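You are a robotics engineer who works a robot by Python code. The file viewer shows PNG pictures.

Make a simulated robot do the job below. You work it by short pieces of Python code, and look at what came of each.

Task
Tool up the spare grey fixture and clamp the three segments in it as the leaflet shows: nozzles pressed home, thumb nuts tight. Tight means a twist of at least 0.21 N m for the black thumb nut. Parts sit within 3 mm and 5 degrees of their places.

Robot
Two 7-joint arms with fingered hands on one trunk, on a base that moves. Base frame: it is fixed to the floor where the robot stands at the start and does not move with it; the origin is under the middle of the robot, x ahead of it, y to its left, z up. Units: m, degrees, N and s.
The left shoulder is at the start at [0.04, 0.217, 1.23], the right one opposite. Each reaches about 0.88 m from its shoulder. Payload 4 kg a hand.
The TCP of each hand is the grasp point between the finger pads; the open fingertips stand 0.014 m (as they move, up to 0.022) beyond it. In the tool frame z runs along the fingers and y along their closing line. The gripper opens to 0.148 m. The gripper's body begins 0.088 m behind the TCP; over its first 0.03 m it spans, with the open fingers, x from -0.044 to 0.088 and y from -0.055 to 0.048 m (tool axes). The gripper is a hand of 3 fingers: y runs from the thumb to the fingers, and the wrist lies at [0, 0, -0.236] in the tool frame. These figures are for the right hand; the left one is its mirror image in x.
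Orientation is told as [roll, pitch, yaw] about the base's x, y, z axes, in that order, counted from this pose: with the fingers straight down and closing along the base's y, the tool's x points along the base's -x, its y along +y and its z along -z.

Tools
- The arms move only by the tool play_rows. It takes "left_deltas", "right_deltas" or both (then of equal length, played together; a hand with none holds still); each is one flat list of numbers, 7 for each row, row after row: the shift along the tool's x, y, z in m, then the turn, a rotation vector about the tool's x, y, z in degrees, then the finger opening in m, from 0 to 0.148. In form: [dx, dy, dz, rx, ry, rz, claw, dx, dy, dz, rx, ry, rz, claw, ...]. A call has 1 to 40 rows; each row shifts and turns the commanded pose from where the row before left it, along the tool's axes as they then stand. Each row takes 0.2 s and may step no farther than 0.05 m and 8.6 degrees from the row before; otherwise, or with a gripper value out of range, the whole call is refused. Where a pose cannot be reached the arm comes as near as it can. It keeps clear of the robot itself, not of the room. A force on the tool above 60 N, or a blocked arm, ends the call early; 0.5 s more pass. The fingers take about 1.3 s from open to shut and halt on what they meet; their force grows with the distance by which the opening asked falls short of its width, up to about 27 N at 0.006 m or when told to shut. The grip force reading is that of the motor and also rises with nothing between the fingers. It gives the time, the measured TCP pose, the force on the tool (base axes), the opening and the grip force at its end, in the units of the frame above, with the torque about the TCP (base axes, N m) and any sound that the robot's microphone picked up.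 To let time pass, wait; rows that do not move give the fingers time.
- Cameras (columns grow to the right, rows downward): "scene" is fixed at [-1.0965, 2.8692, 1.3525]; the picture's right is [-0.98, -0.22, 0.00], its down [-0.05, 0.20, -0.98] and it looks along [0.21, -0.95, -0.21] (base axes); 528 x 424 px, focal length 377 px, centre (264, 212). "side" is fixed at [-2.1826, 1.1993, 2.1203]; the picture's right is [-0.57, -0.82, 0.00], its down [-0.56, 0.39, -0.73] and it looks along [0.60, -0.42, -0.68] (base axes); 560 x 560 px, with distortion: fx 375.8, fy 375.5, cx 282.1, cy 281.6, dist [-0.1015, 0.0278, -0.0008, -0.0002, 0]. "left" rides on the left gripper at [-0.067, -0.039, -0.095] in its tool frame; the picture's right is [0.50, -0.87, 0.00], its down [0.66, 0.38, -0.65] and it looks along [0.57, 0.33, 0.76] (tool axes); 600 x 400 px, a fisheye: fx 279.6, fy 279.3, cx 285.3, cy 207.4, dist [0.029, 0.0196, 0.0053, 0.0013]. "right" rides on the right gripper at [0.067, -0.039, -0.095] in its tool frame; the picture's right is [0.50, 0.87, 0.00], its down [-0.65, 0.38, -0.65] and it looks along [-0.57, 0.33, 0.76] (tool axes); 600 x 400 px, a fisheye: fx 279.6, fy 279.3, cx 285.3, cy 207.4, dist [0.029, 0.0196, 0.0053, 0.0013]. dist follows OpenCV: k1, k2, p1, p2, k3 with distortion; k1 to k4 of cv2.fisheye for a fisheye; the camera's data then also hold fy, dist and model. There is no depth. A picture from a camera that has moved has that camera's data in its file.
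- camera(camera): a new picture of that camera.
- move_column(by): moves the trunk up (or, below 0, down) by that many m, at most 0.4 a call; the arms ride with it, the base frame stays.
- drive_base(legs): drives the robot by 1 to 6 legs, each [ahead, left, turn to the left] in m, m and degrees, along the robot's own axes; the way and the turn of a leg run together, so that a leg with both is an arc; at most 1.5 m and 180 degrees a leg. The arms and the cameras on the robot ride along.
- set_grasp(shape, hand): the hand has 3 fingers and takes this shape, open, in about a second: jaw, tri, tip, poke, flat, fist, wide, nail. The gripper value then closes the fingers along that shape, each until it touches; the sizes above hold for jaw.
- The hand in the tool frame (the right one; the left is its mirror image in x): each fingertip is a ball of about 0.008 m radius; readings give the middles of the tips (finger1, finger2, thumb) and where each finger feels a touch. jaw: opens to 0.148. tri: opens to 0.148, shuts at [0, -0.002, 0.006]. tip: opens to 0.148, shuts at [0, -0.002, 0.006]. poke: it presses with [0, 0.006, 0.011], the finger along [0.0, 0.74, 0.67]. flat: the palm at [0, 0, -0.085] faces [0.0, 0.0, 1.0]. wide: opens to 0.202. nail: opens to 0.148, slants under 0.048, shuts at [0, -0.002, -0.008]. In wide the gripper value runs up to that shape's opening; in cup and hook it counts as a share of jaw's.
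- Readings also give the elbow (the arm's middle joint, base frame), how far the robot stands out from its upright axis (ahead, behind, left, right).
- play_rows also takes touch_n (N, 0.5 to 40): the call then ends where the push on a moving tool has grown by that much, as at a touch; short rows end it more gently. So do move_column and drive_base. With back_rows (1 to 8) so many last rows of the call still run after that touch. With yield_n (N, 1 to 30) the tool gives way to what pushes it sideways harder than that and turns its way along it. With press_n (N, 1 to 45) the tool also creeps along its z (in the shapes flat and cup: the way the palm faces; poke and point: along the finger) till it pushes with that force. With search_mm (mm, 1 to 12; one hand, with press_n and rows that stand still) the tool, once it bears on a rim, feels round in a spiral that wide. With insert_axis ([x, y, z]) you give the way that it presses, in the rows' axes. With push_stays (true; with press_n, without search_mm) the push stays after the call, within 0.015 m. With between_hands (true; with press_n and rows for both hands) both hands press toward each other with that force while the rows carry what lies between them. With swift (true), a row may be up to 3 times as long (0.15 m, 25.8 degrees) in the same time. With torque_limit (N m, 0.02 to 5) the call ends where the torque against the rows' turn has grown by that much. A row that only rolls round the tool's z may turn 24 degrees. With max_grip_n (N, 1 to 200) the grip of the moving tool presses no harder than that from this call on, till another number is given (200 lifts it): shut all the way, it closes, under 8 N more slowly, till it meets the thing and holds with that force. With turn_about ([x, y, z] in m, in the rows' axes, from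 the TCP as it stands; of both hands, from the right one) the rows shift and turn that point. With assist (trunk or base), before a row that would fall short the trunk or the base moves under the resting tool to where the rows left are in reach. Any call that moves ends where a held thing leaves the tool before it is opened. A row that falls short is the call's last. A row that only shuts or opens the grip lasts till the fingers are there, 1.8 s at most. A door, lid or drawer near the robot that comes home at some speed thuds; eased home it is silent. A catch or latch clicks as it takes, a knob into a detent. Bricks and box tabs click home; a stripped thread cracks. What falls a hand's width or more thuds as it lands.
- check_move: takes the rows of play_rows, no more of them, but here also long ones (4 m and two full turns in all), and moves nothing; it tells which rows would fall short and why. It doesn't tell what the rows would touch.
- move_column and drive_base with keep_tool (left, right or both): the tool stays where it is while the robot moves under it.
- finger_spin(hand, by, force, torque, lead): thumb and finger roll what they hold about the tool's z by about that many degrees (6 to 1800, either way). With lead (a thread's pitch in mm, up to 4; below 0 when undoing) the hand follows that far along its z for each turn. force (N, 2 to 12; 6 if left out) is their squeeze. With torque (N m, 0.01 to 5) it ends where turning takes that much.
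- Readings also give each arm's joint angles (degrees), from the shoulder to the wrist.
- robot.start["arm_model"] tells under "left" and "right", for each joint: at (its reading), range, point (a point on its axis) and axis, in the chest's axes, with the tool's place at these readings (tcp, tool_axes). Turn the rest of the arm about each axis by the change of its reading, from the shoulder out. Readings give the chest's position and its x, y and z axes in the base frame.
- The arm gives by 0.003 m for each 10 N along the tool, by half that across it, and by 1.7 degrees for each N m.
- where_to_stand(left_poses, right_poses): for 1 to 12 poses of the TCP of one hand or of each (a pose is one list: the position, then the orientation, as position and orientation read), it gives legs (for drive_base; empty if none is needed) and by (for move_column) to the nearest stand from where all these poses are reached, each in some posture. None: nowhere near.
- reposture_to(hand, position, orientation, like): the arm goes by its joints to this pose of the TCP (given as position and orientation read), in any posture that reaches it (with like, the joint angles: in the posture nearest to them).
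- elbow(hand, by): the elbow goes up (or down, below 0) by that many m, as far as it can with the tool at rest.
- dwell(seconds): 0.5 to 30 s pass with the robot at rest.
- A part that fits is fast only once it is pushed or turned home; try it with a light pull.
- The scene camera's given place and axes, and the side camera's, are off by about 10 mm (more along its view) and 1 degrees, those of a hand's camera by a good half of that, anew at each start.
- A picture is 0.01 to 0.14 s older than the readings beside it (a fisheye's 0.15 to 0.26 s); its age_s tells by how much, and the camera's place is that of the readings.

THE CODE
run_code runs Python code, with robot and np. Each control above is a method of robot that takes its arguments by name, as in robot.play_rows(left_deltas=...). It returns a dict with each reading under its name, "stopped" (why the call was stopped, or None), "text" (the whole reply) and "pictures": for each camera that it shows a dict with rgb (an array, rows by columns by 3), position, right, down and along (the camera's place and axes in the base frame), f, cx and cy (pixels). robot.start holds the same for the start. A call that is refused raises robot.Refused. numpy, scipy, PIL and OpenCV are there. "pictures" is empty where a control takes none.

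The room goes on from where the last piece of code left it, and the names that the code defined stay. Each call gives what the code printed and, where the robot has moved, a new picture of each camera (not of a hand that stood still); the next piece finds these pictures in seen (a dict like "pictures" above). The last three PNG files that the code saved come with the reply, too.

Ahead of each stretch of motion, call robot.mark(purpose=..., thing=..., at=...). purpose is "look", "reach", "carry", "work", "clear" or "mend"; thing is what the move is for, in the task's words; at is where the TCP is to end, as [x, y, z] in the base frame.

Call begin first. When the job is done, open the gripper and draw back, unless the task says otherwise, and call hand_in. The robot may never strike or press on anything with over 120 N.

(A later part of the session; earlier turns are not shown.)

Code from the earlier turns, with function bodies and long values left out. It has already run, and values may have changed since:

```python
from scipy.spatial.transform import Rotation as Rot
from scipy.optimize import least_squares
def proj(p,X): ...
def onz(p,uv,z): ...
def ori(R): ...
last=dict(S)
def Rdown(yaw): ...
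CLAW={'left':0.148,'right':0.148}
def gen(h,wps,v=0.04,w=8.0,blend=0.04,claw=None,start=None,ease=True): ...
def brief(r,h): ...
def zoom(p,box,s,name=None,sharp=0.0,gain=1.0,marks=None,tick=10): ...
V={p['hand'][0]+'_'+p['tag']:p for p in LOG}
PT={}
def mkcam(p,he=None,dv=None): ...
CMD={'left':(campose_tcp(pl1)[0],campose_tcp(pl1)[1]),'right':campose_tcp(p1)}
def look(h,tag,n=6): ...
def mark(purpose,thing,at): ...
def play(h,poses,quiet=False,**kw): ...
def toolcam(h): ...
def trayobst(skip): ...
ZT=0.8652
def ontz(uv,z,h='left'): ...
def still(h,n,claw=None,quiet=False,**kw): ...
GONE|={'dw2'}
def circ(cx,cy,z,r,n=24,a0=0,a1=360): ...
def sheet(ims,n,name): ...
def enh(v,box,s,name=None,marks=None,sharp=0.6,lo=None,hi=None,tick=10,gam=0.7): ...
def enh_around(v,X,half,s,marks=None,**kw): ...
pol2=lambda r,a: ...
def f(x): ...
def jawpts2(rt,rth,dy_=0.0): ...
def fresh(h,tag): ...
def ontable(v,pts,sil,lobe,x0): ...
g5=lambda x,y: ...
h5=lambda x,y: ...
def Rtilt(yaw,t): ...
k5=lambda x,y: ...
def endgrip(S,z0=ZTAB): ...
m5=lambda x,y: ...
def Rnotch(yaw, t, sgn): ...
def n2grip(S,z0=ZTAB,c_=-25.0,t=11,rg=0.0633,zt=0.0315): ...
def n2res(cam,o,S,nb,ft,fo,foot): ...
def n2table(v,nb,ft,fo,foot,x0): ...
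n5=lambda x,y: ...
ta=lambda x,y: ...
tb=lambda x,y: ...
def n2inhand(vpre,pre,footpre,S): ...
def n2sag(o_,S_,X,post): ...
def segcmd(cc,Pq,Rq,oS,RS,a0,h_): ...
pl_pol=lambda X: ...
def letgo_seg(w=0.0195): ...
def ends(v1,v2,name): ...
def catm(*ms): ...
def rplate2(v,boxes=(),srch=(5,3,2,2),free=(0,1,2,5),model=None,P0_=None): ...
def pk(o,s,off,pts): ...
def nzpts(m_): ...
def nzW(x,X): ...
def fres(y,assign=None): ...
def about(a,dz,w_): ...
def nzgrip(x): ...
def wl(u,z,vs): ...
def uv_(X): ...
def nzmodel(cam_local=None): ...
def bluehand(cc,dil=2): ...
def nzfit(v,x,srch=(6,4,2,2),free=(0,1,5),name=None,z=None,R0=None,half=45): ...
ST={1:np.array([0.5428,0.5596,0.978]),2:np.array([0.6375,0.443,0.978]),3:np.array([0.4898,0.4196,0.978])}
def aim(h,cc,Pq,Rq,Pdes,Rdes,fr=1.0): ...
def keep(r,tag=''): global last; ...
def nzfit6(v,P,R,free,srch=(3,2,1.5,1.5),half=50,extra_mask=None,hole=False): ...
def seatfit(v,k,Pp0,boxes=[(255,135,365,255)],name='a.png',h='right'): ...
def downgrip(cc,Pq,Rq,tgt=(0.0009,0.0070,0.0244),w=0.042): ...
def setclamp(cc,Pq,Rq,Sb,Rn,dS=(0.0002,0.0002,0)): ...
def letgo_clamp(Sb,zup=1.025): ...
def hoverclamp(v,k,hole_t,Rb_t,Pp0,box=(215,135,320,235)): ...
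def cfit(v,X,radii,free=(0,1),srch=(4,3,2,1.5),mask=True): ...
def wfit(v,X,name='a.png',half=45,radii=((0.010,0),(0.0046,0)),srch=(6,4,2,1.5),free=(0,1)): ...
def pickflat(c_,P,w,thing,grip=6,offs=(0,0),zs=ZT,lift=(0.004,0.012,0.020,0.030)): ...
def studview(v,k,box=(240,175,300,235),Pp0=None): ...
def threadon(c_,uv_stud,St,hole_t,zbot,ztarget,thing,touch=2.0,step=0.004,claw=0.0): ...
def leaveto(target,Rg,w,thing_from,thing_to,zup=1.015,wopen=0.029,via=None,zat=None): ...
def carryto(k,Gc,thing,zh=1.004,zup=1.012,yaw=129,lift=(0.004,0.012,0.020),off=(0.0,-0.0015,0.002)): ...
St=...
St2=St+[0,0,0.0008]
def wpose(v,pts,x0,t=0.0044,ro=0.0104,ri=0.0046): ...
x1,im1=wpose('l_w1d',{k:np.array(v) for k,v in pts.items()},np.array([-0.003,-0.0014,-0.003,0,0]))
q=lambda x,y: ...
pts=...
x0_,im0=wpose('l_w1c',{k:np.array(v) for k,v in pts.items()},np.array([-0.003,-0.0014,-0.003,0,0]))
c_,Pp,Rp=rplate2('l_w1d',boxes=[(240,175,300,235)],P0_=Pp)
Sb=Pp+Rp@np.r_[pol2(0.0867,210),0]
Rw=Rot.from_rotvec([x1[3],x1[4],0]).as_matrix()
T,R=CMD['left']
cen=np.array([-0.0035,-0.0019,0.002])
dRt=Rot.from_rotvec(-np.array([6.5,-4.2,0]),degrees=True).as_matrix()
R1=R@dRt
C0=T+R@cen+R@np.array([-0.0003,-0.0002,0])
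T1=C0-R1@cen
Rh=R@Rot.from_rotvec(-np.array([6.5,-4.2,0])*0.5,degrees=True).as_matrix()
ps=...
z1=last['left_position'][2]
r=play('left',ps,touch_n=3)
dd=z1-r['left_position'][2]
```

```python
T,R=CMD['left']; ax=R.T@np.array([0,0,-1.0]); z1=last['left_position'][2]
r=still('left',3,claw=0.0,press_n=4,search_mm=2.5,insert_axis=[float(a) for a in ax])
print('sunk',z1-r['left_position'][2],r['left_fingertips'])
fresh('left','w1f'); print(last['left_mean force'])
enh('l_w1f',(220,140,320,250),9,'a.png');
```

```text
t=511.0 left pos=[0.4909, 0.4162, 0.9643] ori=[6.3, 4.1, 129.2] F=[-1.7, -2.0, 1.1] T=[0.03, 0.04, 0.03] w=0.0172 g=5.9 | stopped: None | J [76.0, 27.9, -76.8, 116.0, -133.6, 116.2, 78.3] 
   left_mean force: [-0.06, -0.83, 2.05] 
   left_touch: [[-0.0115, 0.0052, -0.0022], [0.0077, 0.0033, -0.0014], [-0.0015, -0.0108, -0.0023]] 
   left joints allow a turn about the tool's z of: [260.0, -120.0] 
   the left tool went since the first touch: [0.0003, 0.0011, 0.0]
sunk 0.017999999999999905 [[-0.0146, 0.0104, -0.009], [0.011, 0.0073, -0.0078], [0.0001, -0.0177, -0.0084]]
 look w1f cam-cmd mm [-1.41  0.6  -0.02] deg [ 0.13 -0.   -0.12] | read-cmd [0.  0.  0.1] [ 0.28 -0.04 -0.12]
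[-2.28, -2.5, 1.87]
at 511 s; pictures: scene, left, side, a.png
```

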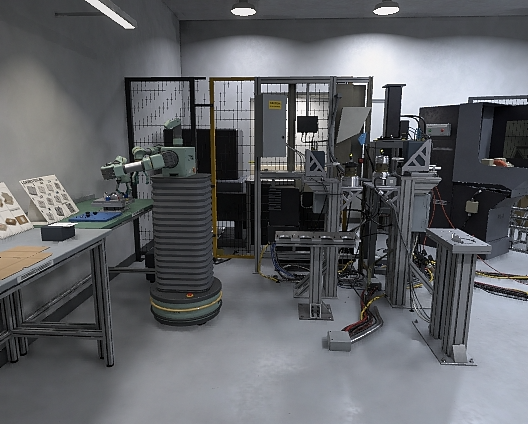

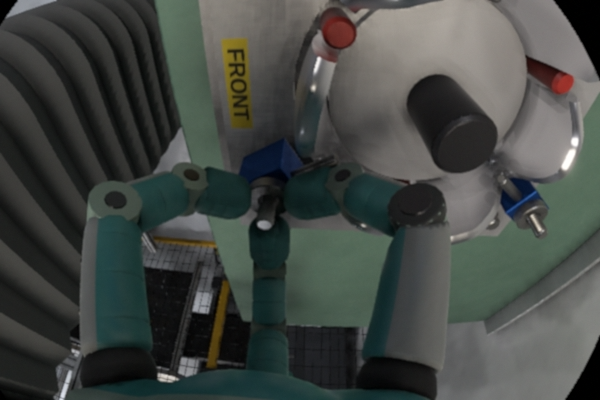

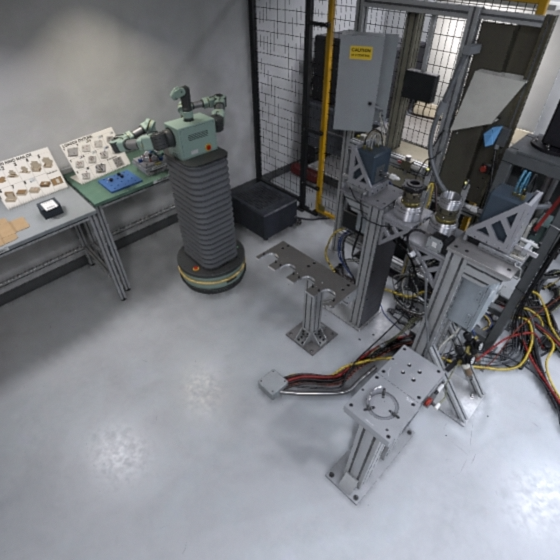

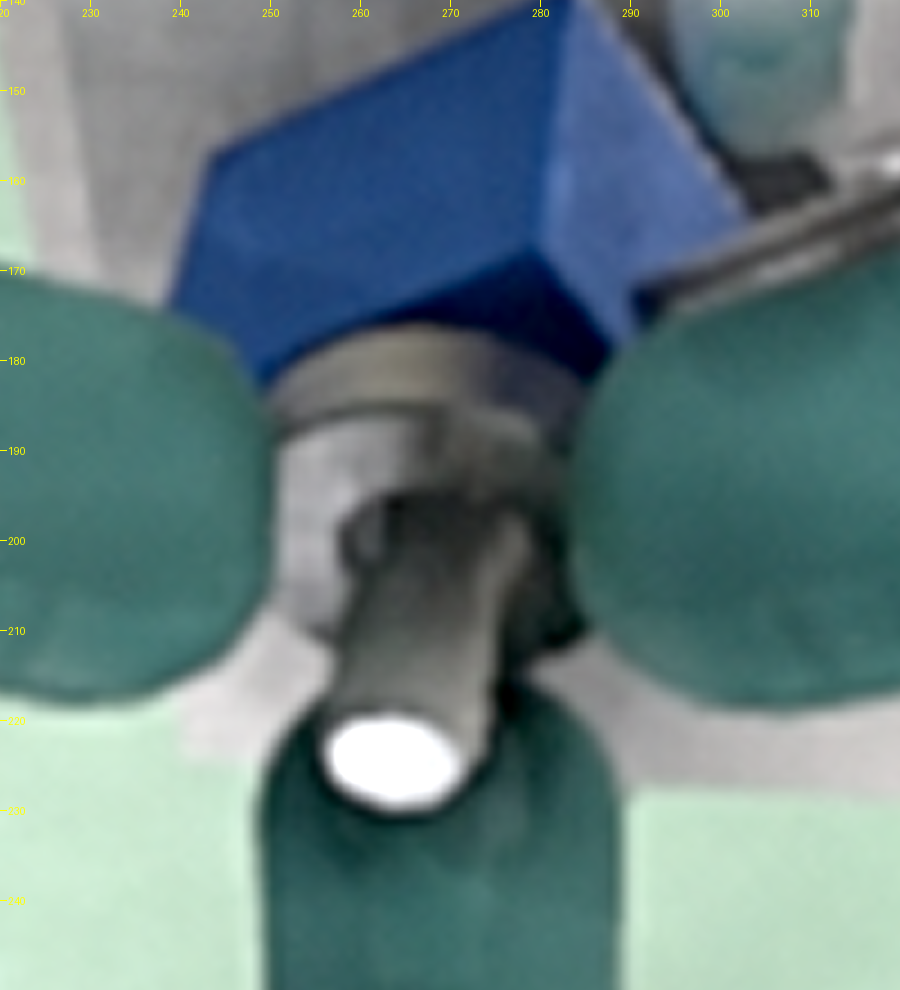

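```python
GONE.add('wa1')
T,R=CMD['left']; W3=np.array([0.5658,0.811,ZT]); Rg=Rdown(98)
mark('clear','washer',(T[0],T[1],T[2]+0.02))
T0_=T+[-0.0006,-0.0007,0.0]
play('left',[(T0_+[0,0,0.001],R,0.030),(T0_+[0,0,0.005],R,0.030),(T0_+[0,0,0.015],R,0.030)],quiet=True)
mark('reach','washer',W3)
tg=W3+[0,0,0.029]
ps=gen('left',[(np.r_[T[:2],1.017],Rdown(127)),(np.array([0.545,0.69,1.017]),Rdown(108)),(tg+[0,0,0.035],Rg),(tg,Rg)],v=0.04,blend=[0.02,0.06,0.03],start=CMD['left'])
for p in ps: print(np.round(p[0],4),np.round(ori(p[1]),1))
r=play('left',[(a,b,0.030) for a,b,_ in ps])
fresh('left','w3a')
c_,P=wfit('l_w3a',W3+[0,0,0.0044],radii=((0.0104,0),(0.0048,0)),half=55)
look('right','park3')
enh('r_park3',(210,270,400,380),6,'b.png');
```

```text
[0.4906 0.4158 0.9972] [  3.4   2.2 128.1]
[0.4949 0.4367 1.017 ] [  0.    0.  125.6]
[0.5023 0.4739 1.017 ] [  0.   0. 123.]
[0.5097 0.5112 1.017 ] [  0.    0.  120.4]
[0.517  0.5485 1.017 ] [  0.    0.  117.8]
[0.5244 0.5858 1.017 ] [  0.    0.  115.2]
[0.5318 0.6231 1.017 ] [  0.    0.  112.6]
[0.5391 0.6603 1.0148] [  0.   0. 110.]
[0.5458 0.6963 1.0051] [  0.    0.  107.3]
[0.5518 0.7296 0.9879] [  0.    0.  104.7]
[0.5571 0.7603 0.966 ] [  0.    0.  102.2]
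[0.5623 0.7907 0.9438] [ 0.   0.  99.7]
[0.5658 0.811  0.9132] [ 0.  0. 98.]
[0.5658 0.811  0.8942] [ 0.  0. 98.]
t=516.8 left pos=[0.5656, 0.8108, 0.8955] ori=[-0.1, -0.4, 97.8] F=[0.5, 0.0, -0.4] T=[-0.03, -0.02, -0.05] w=0.0297 g=0.2 | stopped: None | J [80.8, 55.8, -92.1, 74.8, -121.5, 94.7, -9.3] 
   left joints allow a turn about the tool's z of: [160.0, -200.0]
 look w3a cam-cmd mm [0.88 0.77 0.29] deg [ 0.32 -0.04 -0.23] | read-cmd [ 0.2 -0.2  1.5] [ 0.41 -0.04 -0.2 ]
l_w3a [0.5642 0.8115 0.8696] (23, 80, 0.92) in tool [-0.5  1.9 25.1]
 look park3 cam-cmd mm [-0.03  0.23  1.02] deg [-0.01 -0.13  0.23] | read-cmd [ 0.3 -0.1  2.5] [0.  0.  0.2]
at 517 s; pictures: scene, left, side, a.png, b.png
```

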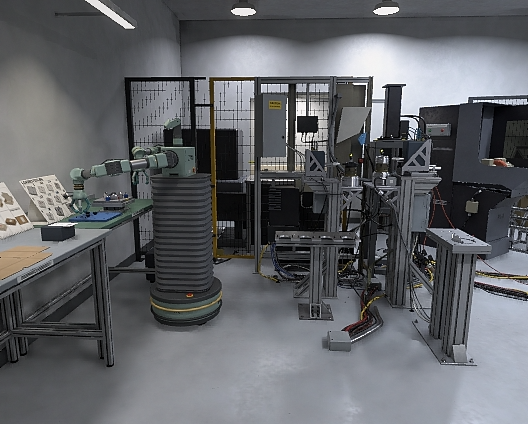

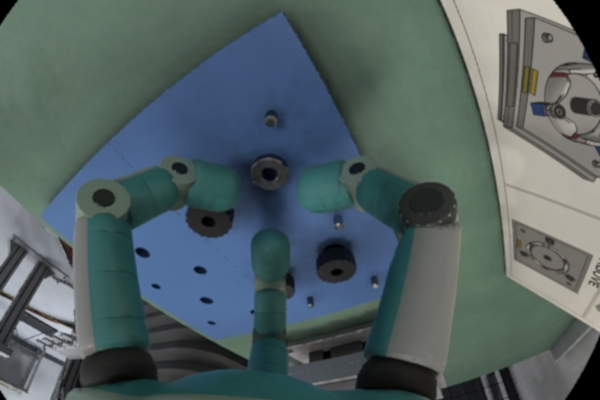

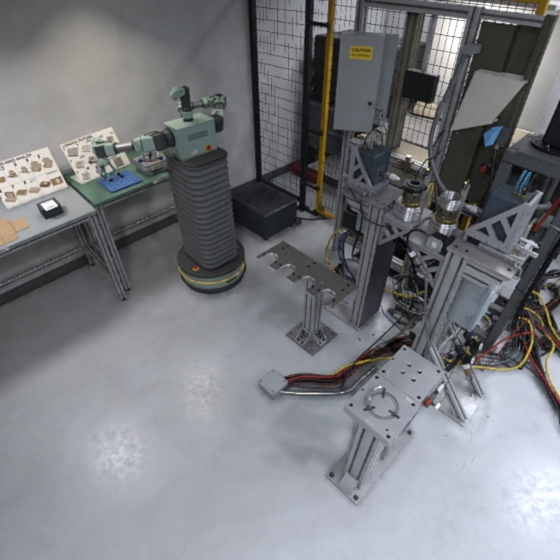

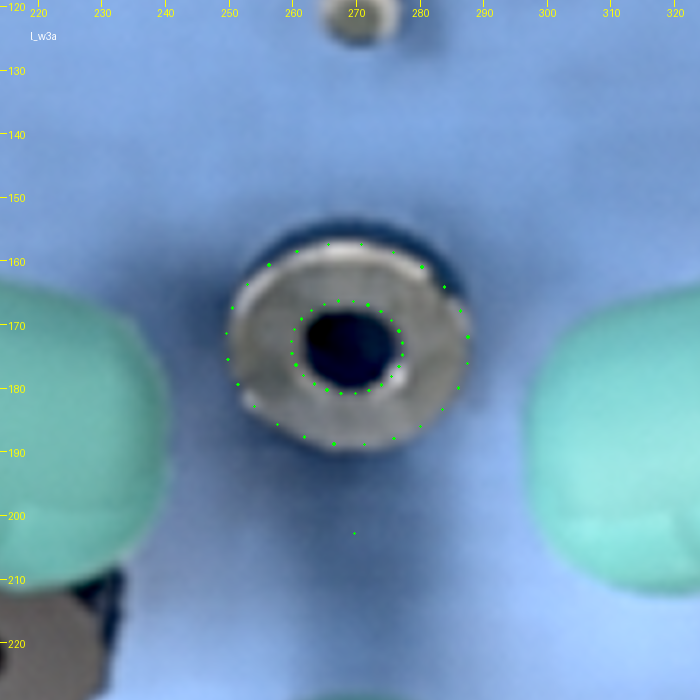

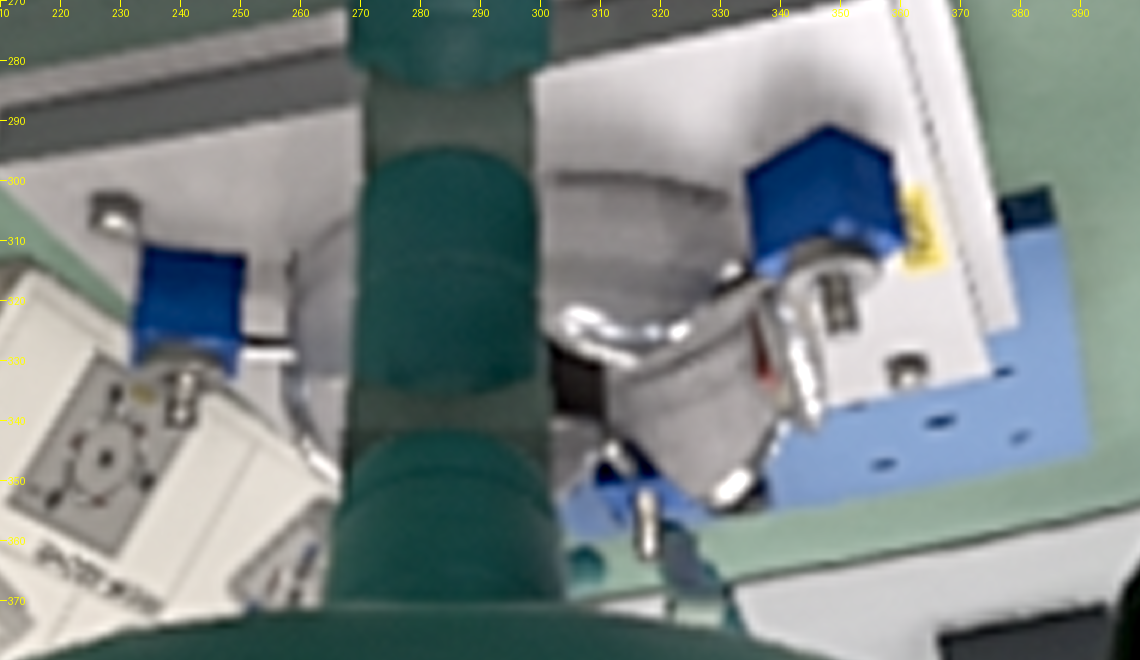

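```python
Pn=onz(c_,np.array([269.2,173.4]),0.8696); print(Pn)
Gc=pickflat(c_,Pn,0.030,'washer')
r=keep(robot.dwell(seconds=0.5)); brief(r,'left'); print(r['left_fingertips'])
if r['left_gripper_force']>4 and r['left_gripper_width']>0.014:
    R=CMD['left'][1]; Th=np.r_[ST[1][:2],1.005]+[0,-0.0015,0]
    mark('carry','washer',(ST[1][0],ST[1][1],0.962))
    ps=[(Gc+[0,0,z],R,0.0) for z in(0.004,0.012,0.020)]
    ps+=[(a,b,0.0) for a,b,_ in gen('left',[(Gc+[0,-0.005,0.06],Rdown(102)),(np.array([0.552,0.66,1.012]),Rdown(118)),(Th+[0,0.03,0.008],Rdown(127)),(Th,Rdown(129))],v=0.035,blend=[0.03,0.05,0.02],start=ps[-1][:2])]
    r=play('left',ps)
    fresh('left','w3c')
    c_,Pp,Rp,St=studview('l_w3c',1)
```

```text
[0.5646 0.8116 0.8696]
F [0.5, 0.0, -1.4] None
t=519.5 left pos=[0.5659, 0.8134, 0.8667] ori=[-0.2, -0.4, 97.9] F=[-0.1, 0.0, 0.1] T=[0.0, 0.02, 0.0] w=0.0297 g=0.0 | stopped: None | J [77.2, 54.9, -91.5, 72.8, -121.1, 90.9, -8.6] 
   left_mean force: [-0.04, 0.41, -0.01] 
   left_touch: [[-0.0147, 0.0096, 0.0001], -, -] 
   left joints allow a turn about the tool's z of: [160.0, -200.0]
sank 0.0034999999999999476 [[-0.02, 0.0118, -0.0081], [0.0193, 0.0122, -0.0081], [0.001, -0.023, -0.0079]]
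t=521.5 left pos=[0.5657, 0.8138, 0.8657] ori=[-0.2, -0.4, 97.9] F=[-0.1, -0.2, 3.5] T=[0.01, 0.0, -0.03] w=0.0190 g=6.1 | stopped: None | J [77.0, 54.8, -91.4, 72.6, -121.0, 90.7, -8.6] 
   left_touch: [[-0.0085, 0.0061, -0.007], [0.0104, 0.0051, -0.0067], [0.0001, -0.0112, -0.0064]] 
   left joints allow a turn about the tool's z of: [160.0, -200.0]
[[-0.0129, 0.0082, -0.0085], [0.0139, 0.0083, -0.0087], [0.0002, -0.0161, -0.0088]]
t=522.0 left pos=[0.5657, 0.8137, 0.8658] ori=[-0.2, -0.4, 97.9] F=[0.1, 1.6, 2.1] T=[0.01, 0.02, 0.01] w=0.0189 g=5.7 | stopped: None | J [77.0, 54.8, -91.5, 72.7, -121.1, 90.7, -8.5] 
   left_mean force: [-0.47, 0.23, 2.69] 
   left_touch: [[-0.0097, 0.0054, -0.007], [0.0096, 0.0054, -0.008], [-0.0003, -0.0103, -0.0074]]
[[-0.0129, 0.0082, -0.0085], [0.0139, 0.0083, -0.0087], [0.0002, -0.0161, -0.0088]]
t=525.8 left pos=[0.5427, 0.5568, 1.0055] ori=[-0.2, 0.0, 128.6] F=[-0.1, 0.4, -0.5] T=[-0.01, 0.03, -0.03] w=0.0183 g=5.8 | stopped: None | J [88.1, 41.1, -83.7, 107.2, -129.5, 117.0, 57.3] 
   left_touch: [[-0.008, 0.0035, -0.0049], [0.0103, 0.0042, -0.0027], [0.0009, -0.011, -0.0058]] 
   left joints allow a turn about the tool's z of: [240.0, -140.0]
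 look w3c cam-cmd mm [-0.2  -1.    0.98] deg [ 0.19 -0.15 -0.46] | read-cmd [-0.1 -1.2  0.4] [ 0.13 -0.16 -0.4 ]
plate [-0.7  0.3  0.6] [0.   0.   9.01] (72, 108, 0.29)
stud top [0.5425 0.5599 0.9777] in tool [-2.  -1.3 27.7] px [272.3 166.7]
at 526 s; pictures: scene, left, side, a.png, b.png
```

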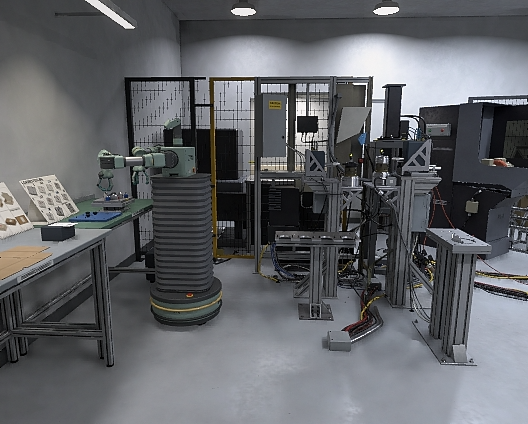

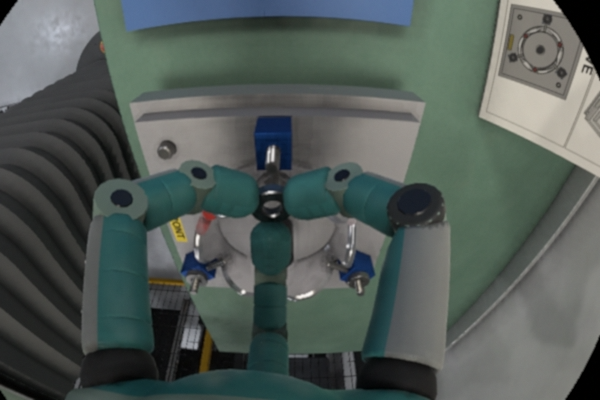

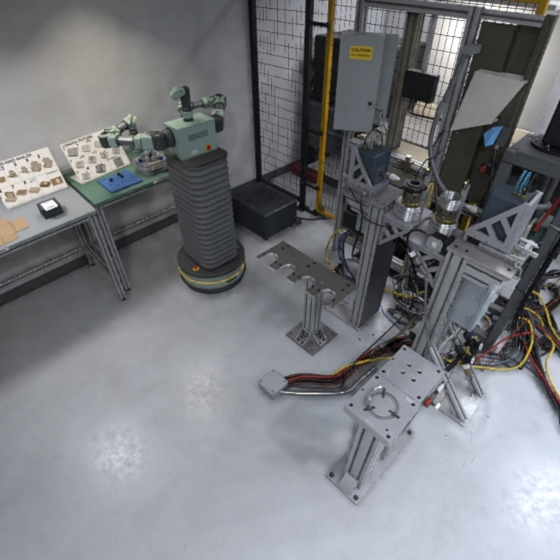

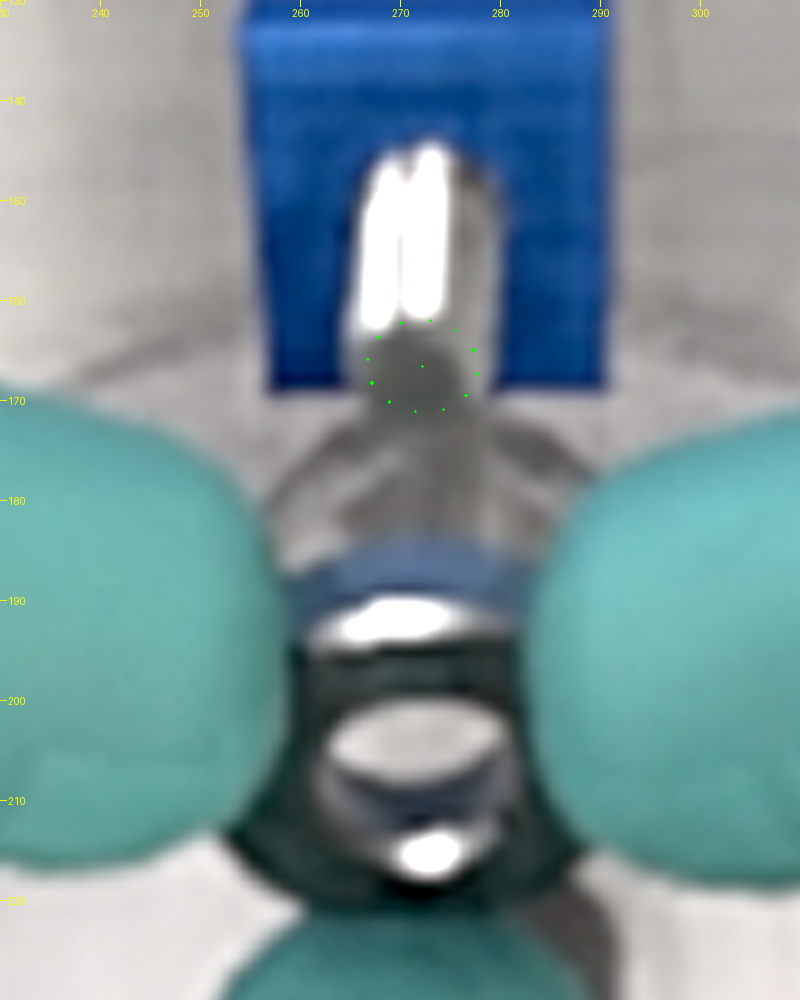

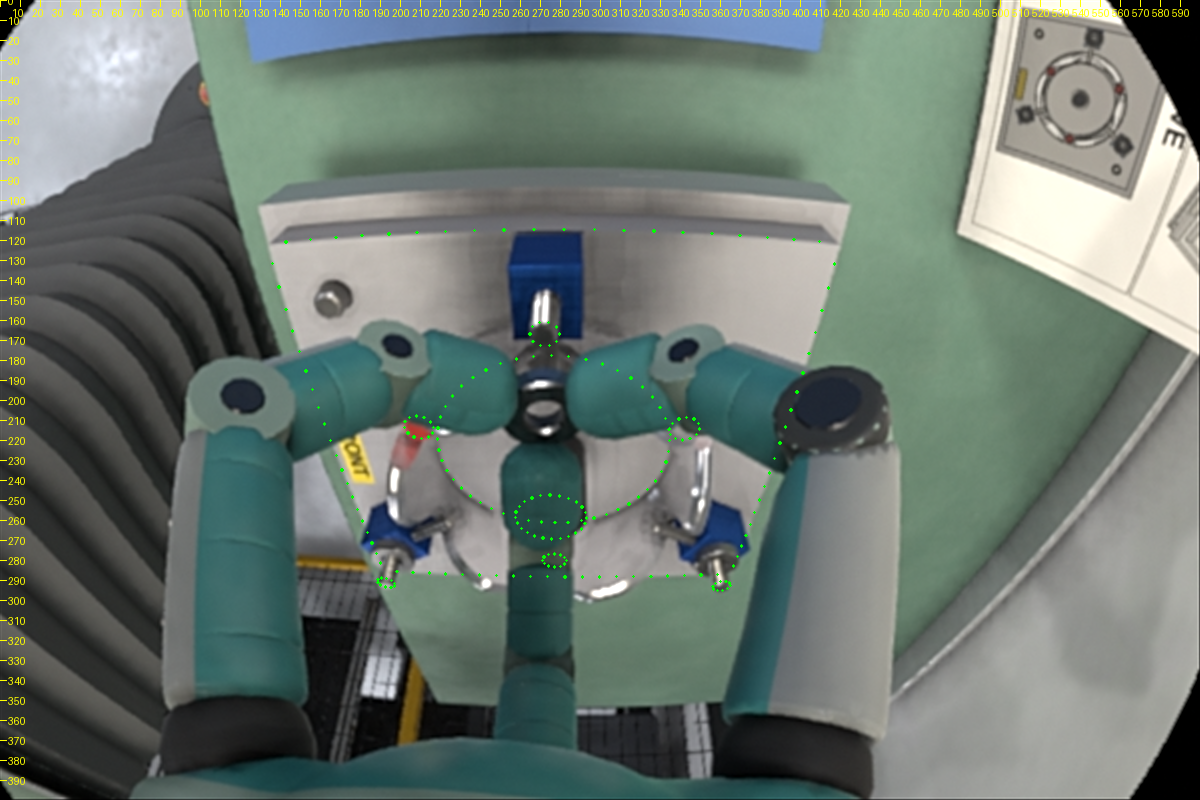

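```python
print([np.round(ontz((271.3,208.0),z)*1000,1) for z in(-0.0035,-0.0045)])
ht=ontz((271.3,208.0),-0.0040)
r,dd=threadon(c_,(271.3,168.0),St+[0,0,0.0006],ht[:2],0.0004,Pp[2]+0.0231-0.0005,'washer',touch=4.0)
fresh('left','w3d'); print(last['left_mean force'])
enh('l_w3d',(220,140,320,250),9,'a.png');
```

```text
[array([ 0.6, -0.7, -3.5]), array([-0.1, -1.2, -4.5])]
stud-hole mm [ -1.4   1.7 -26.7]
t=529.5 left pos=[0.5426, 0.561, 0.9631] ori=[-0.2, 0.0, 128.6] F=[-1.3, -0.8, 1.5] T=[0.02, 0.03, -0.04] w=0.0179 g=6.4 | stopped: stopped in row 6 (left hand): the force on the tool changed by as much as was asked; the commanded pose now lies on the row's line, as far along as the tool got | J [83.1, 41.6, -84.6, 107.2, -132.0, 112.7, 58.9] 
   left_touch: [[-0.0083, 0.0039, -0.0036], [0.0098, 0.0036, -0.0025], [0.0015, -0.0118, -0.0023]] 
   left joints allow a turn about the tool's z of: [240.0, -130.0] 
   stopped in row 6 (left hand): the force on the tool changed by as much as was asked; the commanded pose now lies on the row's line, as far along as the tool got
sunk 0.0195 of 0.0238
 look w3d cam-cmd mm [0.06 0.92 1.56] deg [ 0.16 -0.14 -0.45] | read-cmd [1.17 1.25 0.25] [ 0.13 -0.16 -0.4 ]
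[-0.93, -0.27, 1.46]
at 530 s; pictures: scene, left, side, a.png
```

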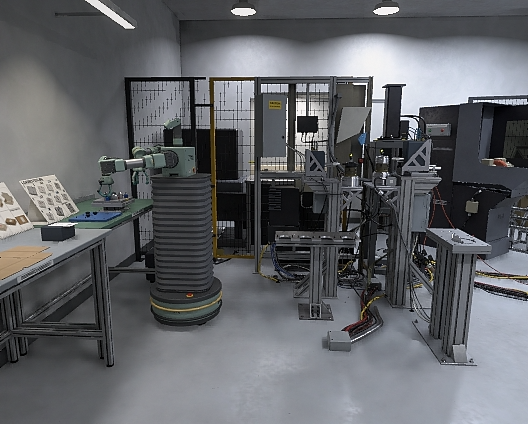

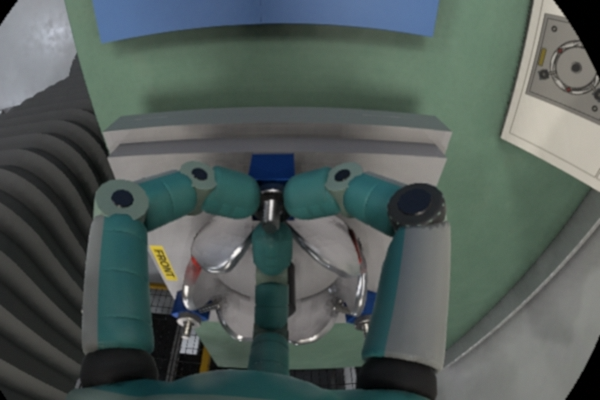

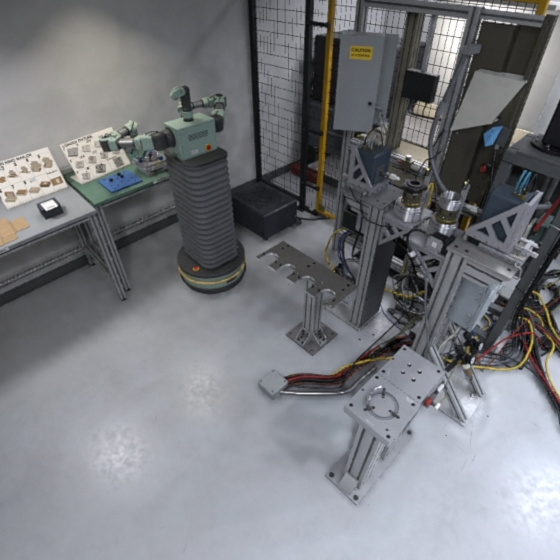

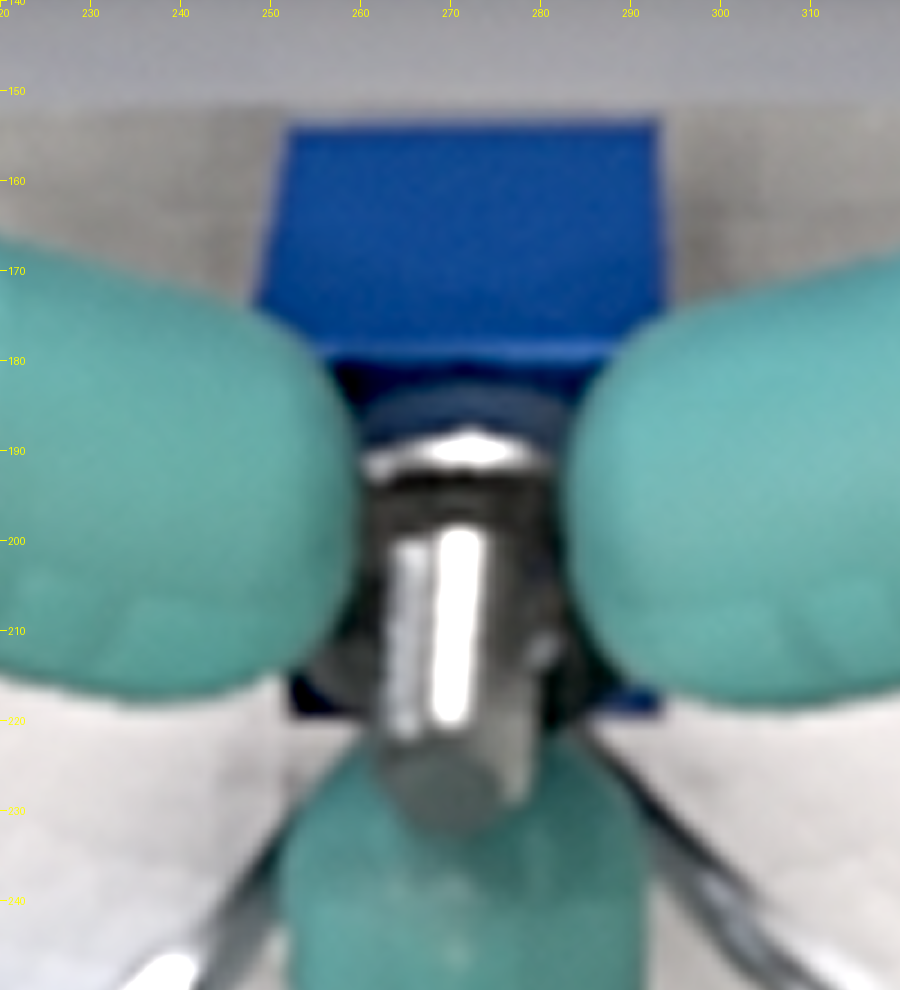

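```python
ims=[]
for v,k in(('l_w2a','nu2'),('l_w2a','nu1'),('l_w2b','nu3'),('l_w3a','nu2'),('r_n2e','nu1'),('r_n1d','nu1')):
    c_=mkcam(V[v]); X=PT[k]
    try:
        c_,P,q=cfit(v,X,((0.0135,0),(0.0042,0)),srch=(6,4,2,1.5))
    except Exception as e: P=X; q=None
    print(v,k,np.round(P,4),q)
    d=np.linalg.norm(P-c_['position']); half=int(0.022*280/d)+2
    mk=np.r_[circ(*P,0.0135,20)[0],circ(*(P-[0,0,0.009]),0.0135,20)[0],circ(P[0],P[1],ZT,0.008,12)[0]]
    im,o=enh_around(v,P-[0,0,0.008],half,480/2/half,marks=mk,gam=0.5); ims.append(im)
sheet(ims,3,'a.png')
```

```text
l_w2a nu2 [0.5804 0.7303 0.8841] (51, 80, 0.46)
l_w2a nu1 [0.532  0.7217 0.884 ] (40, 69, 0.49)
l_w2b nu3 [0.5239 0.8023 0.884 ] (40, 68, 0.45)
l_w3a nu2 [0.5797 0.7315 0.8841] (47, 80, 0.45)
r_n2e nu1 [0.5316 0.7191 0.884 ] (68, 80, 0.29)
r_n1d nu1 [0.531  0.7186 0.884 ] (69, 80, 0.28)
at 530 s; pictures: a.png
```

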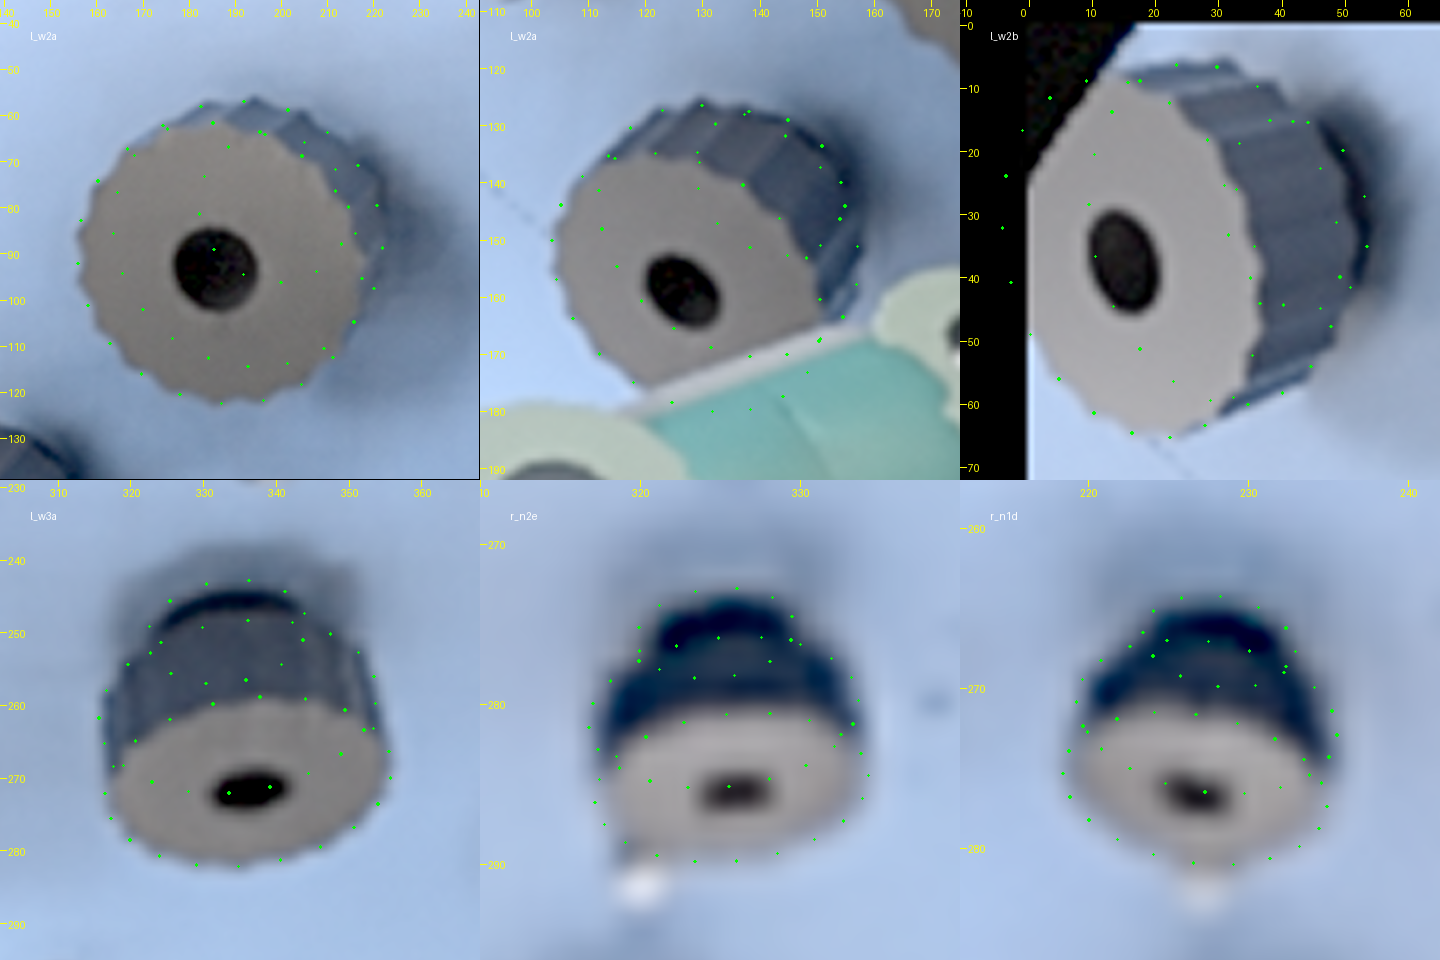

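```python
GONE.add('wa3')
T,R=CMD['left']
mark('clear','washer',(T[0],T[1]+0.02,1.028))
ps=[(T+[0,0,0.001],R,0.030),(T+[0,0,0.005],R,0.030),(T+[0,0,0.016],R,0.030),(T+[0,0.003,0.036],R,0.030),(T+[0,0.012,0.056],R,0.030),(T+[0,0.02,0.064],R,0.030)]
r=play('left',ps,quiet=True)
mark('reach','black thumb nut',(0.532,0.7215,0.885))
r=keep(robot.set_grasp(shape='tip',hand='left')); brief(r,'left'); print(r['left_fingertips']); CLAW['left']=r['left_gripper_width']
fresh('left','u0')
zoom(V['l_u0'],(130,90,430,340),4,'a.png',0.5,1.3)
def jclear(P,yaw,obst,w):
    X=np.array(P)+jawpts2(0.008+w/2,0.008+w/2)@Rdown(yaw).T; best=9
    for k,(c,rad) in obst.items():
        best=min(best,np.hypot(np.maximum(np.hypot(X[:,0]-c[0],X[:,1]-c[1])-rad,0),np.maximum(X[:,2]-c[2],0)).min()-0.0095)
    return best
NU={'nu1':np.array([0.532,0.7215,0.884]),'nu2':np.array([0.5802,0.7305,0.884]),'nu3':np.array([0.5238,0.8025,0.884])}
gone=[]
for k in('nu1','nu2','nu3'):
    gone.append(k); ob_={a:(b[0]-[0,0,0.003],b[1]) for a,b in trayobst(k).items() if a not in gone}
    print(k,' '.join('%d:%.0f'%(y,1000*min(jclear(np.r_[NU[k][:2],0.885],y,ob_,ww) for ww in(0.038,0.024))) for y in range(70,190,8)))
```

```text
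t=532.6 left pos=[0.5417, 0.5795, 1.0253] ori=[-0.2, 0.0, 128.6] F=[-0.7, -0.4, -0.1] T=[0.02, -0.03, 0.02] w=0.1394 g=0.1 | stopped: None | J [91.2, 44.0, -84.1, 106.6, -127.7, 118.4, 53.2]
[[-0.0686, 0.0407, 0.0064], [0.0687, 0.0403, 0.0059], [-0.0002, -0.0802, 0.0061]]
 look u0 cam-cmd mm [-0.98  1.35  1.01] deg [ 0.12 -0.13 -0.46] | read-cmd [ 0.27 -0.25 -1.55] [ 0.13 -0.16 -0.4 ]
nu1 70:-2 78:-2 86:-6 94:-7 102:-7 110:-6 118:-3 126:1 134:6 142:8 150:5 158:1 166:-1 174:-3 182:-3
nu2 70:6 78:9 86:13 94:15 102:15 110:12 118:10 126:8 134:5 142:1 150:-1 158:-2 166:-2 174:-0 182:2
nu3 70:-3 78:-2 86:-0 94:3 102:6 110:9 118:9 126:8 134:8 142:10 150:8 158:5 166:1 174:-1 182:-3
at 533 s; pictures: scene, left, side, a.png
```

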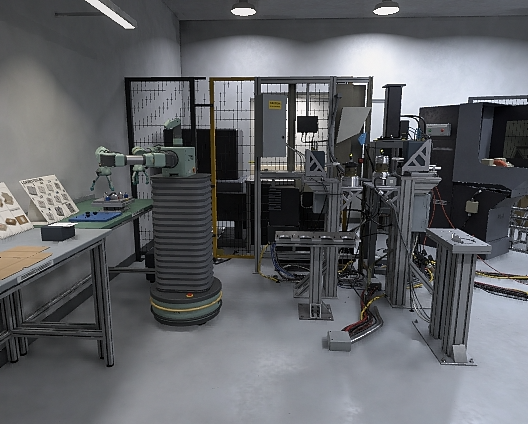

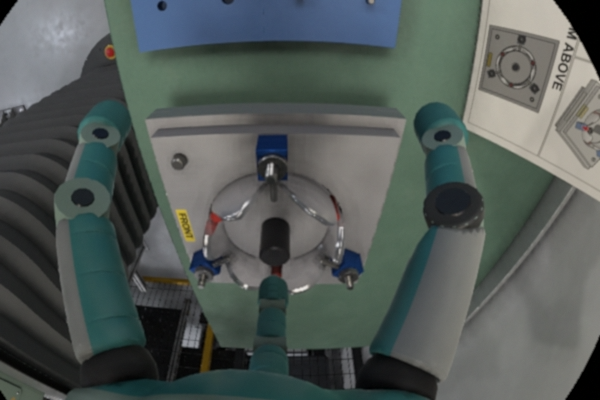

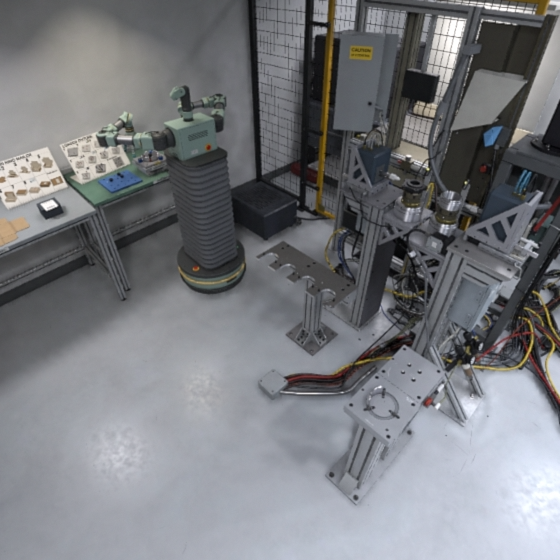

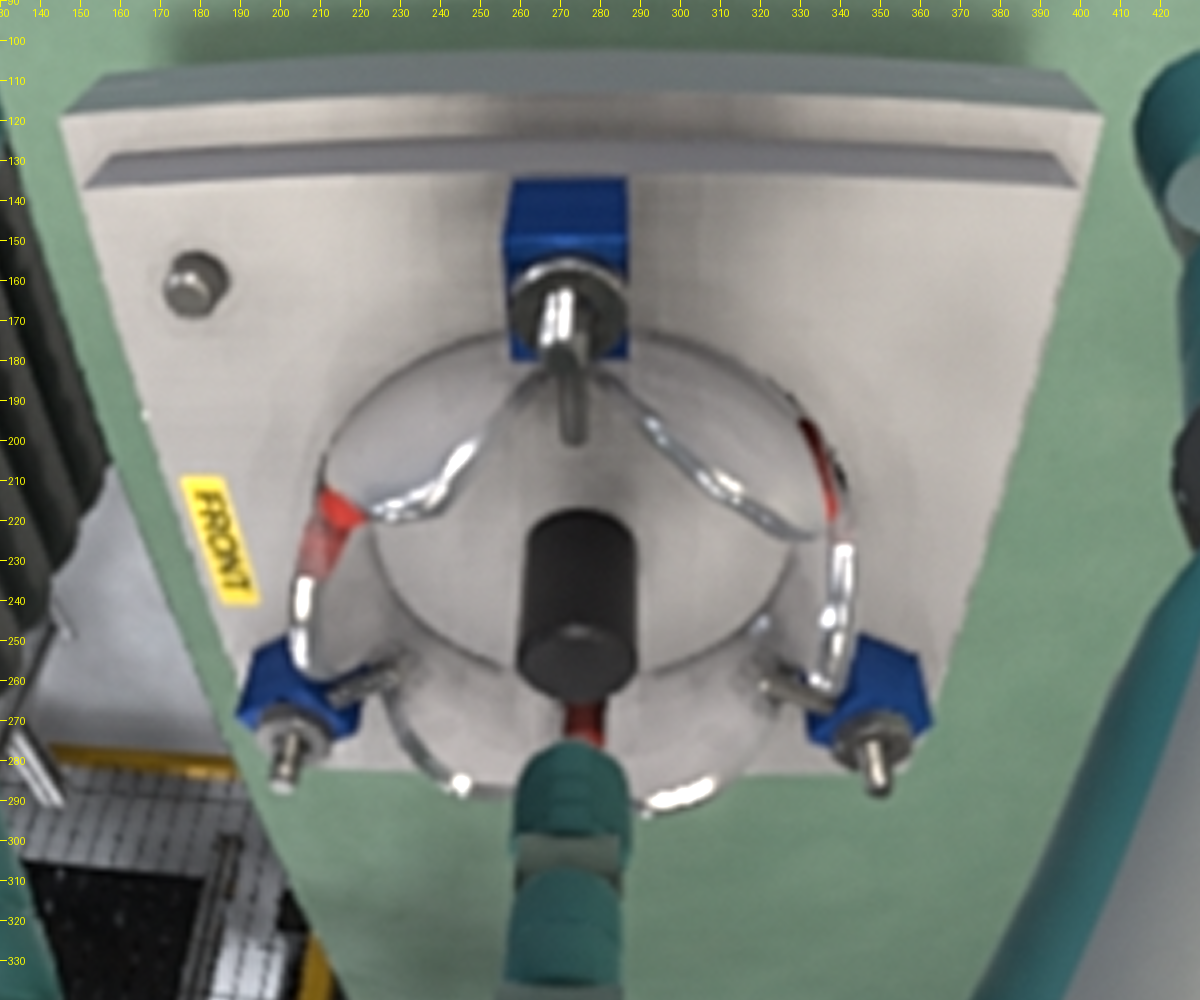

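```python
T,R=CMD['left']; Rg=Rdown(140); tg=np.r_[NU['nu1'][:2],0.915]
ps=gen('left',[(np.array([0.535,0.68,1.015]),Rdown(136)),(tg+[0,0,0.04],Rg),(tg,Rg)],v=0.035,blend=[0.05,0.03],start=CMD['left'])
ws=np.interp(np.arange(1,len(ps)+1),[0,5],[0.139,0.038])
r=play('left',[(a,b,float(w_)) for (a,b,_),w_ in zip(ps,ws)])
fresh('left','u1a')
NR=((0.0132,0),(0.0040,0))
c_,P=wfit('l_u1a',NU['nu1'],radii=NR,half=55)
```

```text
t=535.8 left pos=[0.5314, 0.7211, 0.9154] ori=[-0.3, 0.1, 139.7] F=[0.1, 0.3, 0.3] T=[-0.01, 0.01, -0.04] w=0.0364 g=0.0 | stopped: None | J [77.7, 57.8, -85.1, 97.4, -129.7, 102.8, 49.2] 
   left joints allow a turn about the tool's z of: [230.0, -140.0]
 look u1a cam-cmd mm [0.6  0.01 0.6 ] deg [ 0.15 -0.18 -0.21] | read-cmd [-0.5 -0.5  0.4] [ 0.16 -0.27 -0.3 ]
l_u1a [0.531  0.7216 0.884 ] (71, 80, 0.19) in tool [-0.9  0.6 31.3]
at 536 s; pictures: scene, left, side, a.png
```

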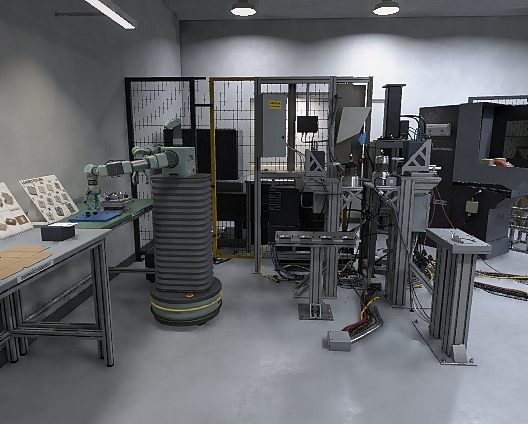

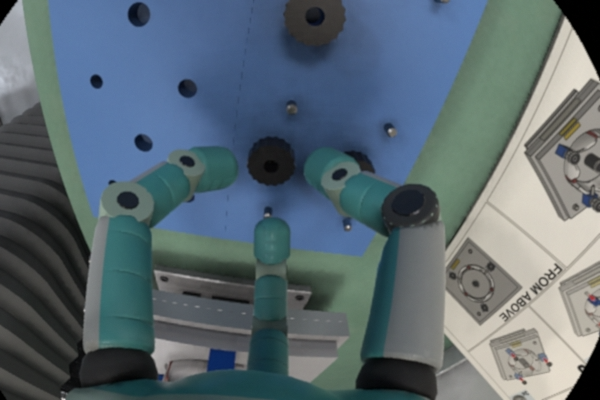

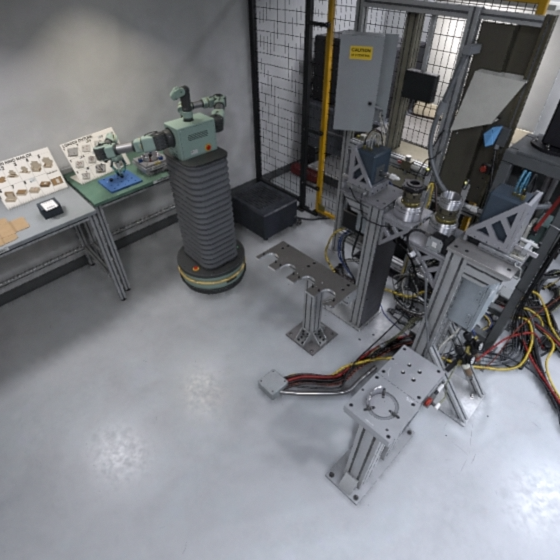

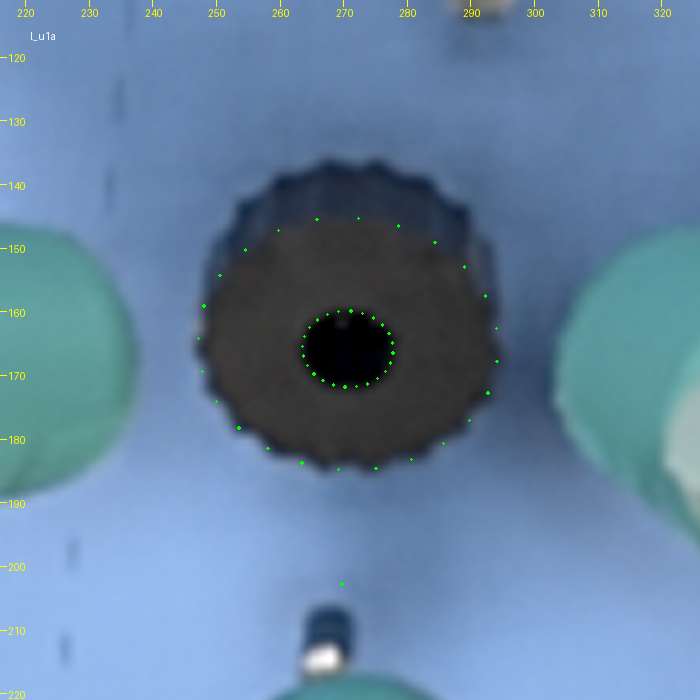

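```python
def picknut(c_,P,w=0.038,grip=7.5):
    T,R=CMD['left']; G=np.r_[P[:2],0.8848]; Gc=T+G-c_['T']
    mark('reach','black thumb nut',G)
    ps=gen('left',[(Gc+[0,0,0.016],R),(Gc,R)],v=0.009,blend=0.006,start=CMD['left'])
    r=play('left',[(a,b,w) for a,b,_ in ps],quiet=True); print('F',r['left_wrist_force'],r.get('left_touch'))
    assert abs(r['left_wrist_force'][2])<3
    r=still('left',2,claw=0.0,max_grip_n=grip); print(r['left_fingertips'])
    return Gc
Gc=picknut(c_,P)
fresh('left','u1b'); print(last['left_gripper_force'],last['left_touch'])
c_,P=wfit('l_u1b',P,radii=NR,half=55)
```

```text
F [0.1, -0.7, 0.6] None
t=538.9 left pos=[0.5324, 0.722, 0.8867] ori=[-0.3, 0.1, 139.7] F=[0.3, 0.3, -1.1] T=[0.0, 0.0, 0.02] w=0.0228 g=5.3 | stopped: None | J [73.9, 57.2, -84.9, 95.9, -130.3, 98.9, 50.3] 
   left_mean force: [-0.12, 0.0, 0.03] 
   left_touch: [[-0.012, 0.0088, 0.0063], [0.0135, 0.0081, 0.0066], [-0.0008, -0.0116, 0.0058]] 
   left joints allow a turn about the tool's z of: [230.0, -140.0]
[[-0.0179, 0.0099, 0.0053], [0.0181, 0.0095, 0.0058], [0.0007, -0.0183, 0.006]]
 look u1b cam-cmd mm [1.73 0.78 0.05] deg [ 0.15 -0.12 -0.25] | read-cmd [1.3  0.19 2.28] [ 0.16 -0.27 -0.3 ]
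6.1 [[-0.0122, 0.0078, 0.0058], [0.0126, 0.0082, 0.0061], [0.0002, -0.0118, 0.0062]]
l_u1b [0.5308 0.7208 0.884 ] (54, 60, 0.23) in tool [0.  1.6 1.2]
at 539 s; pictures: scene, left, side, a.png
```

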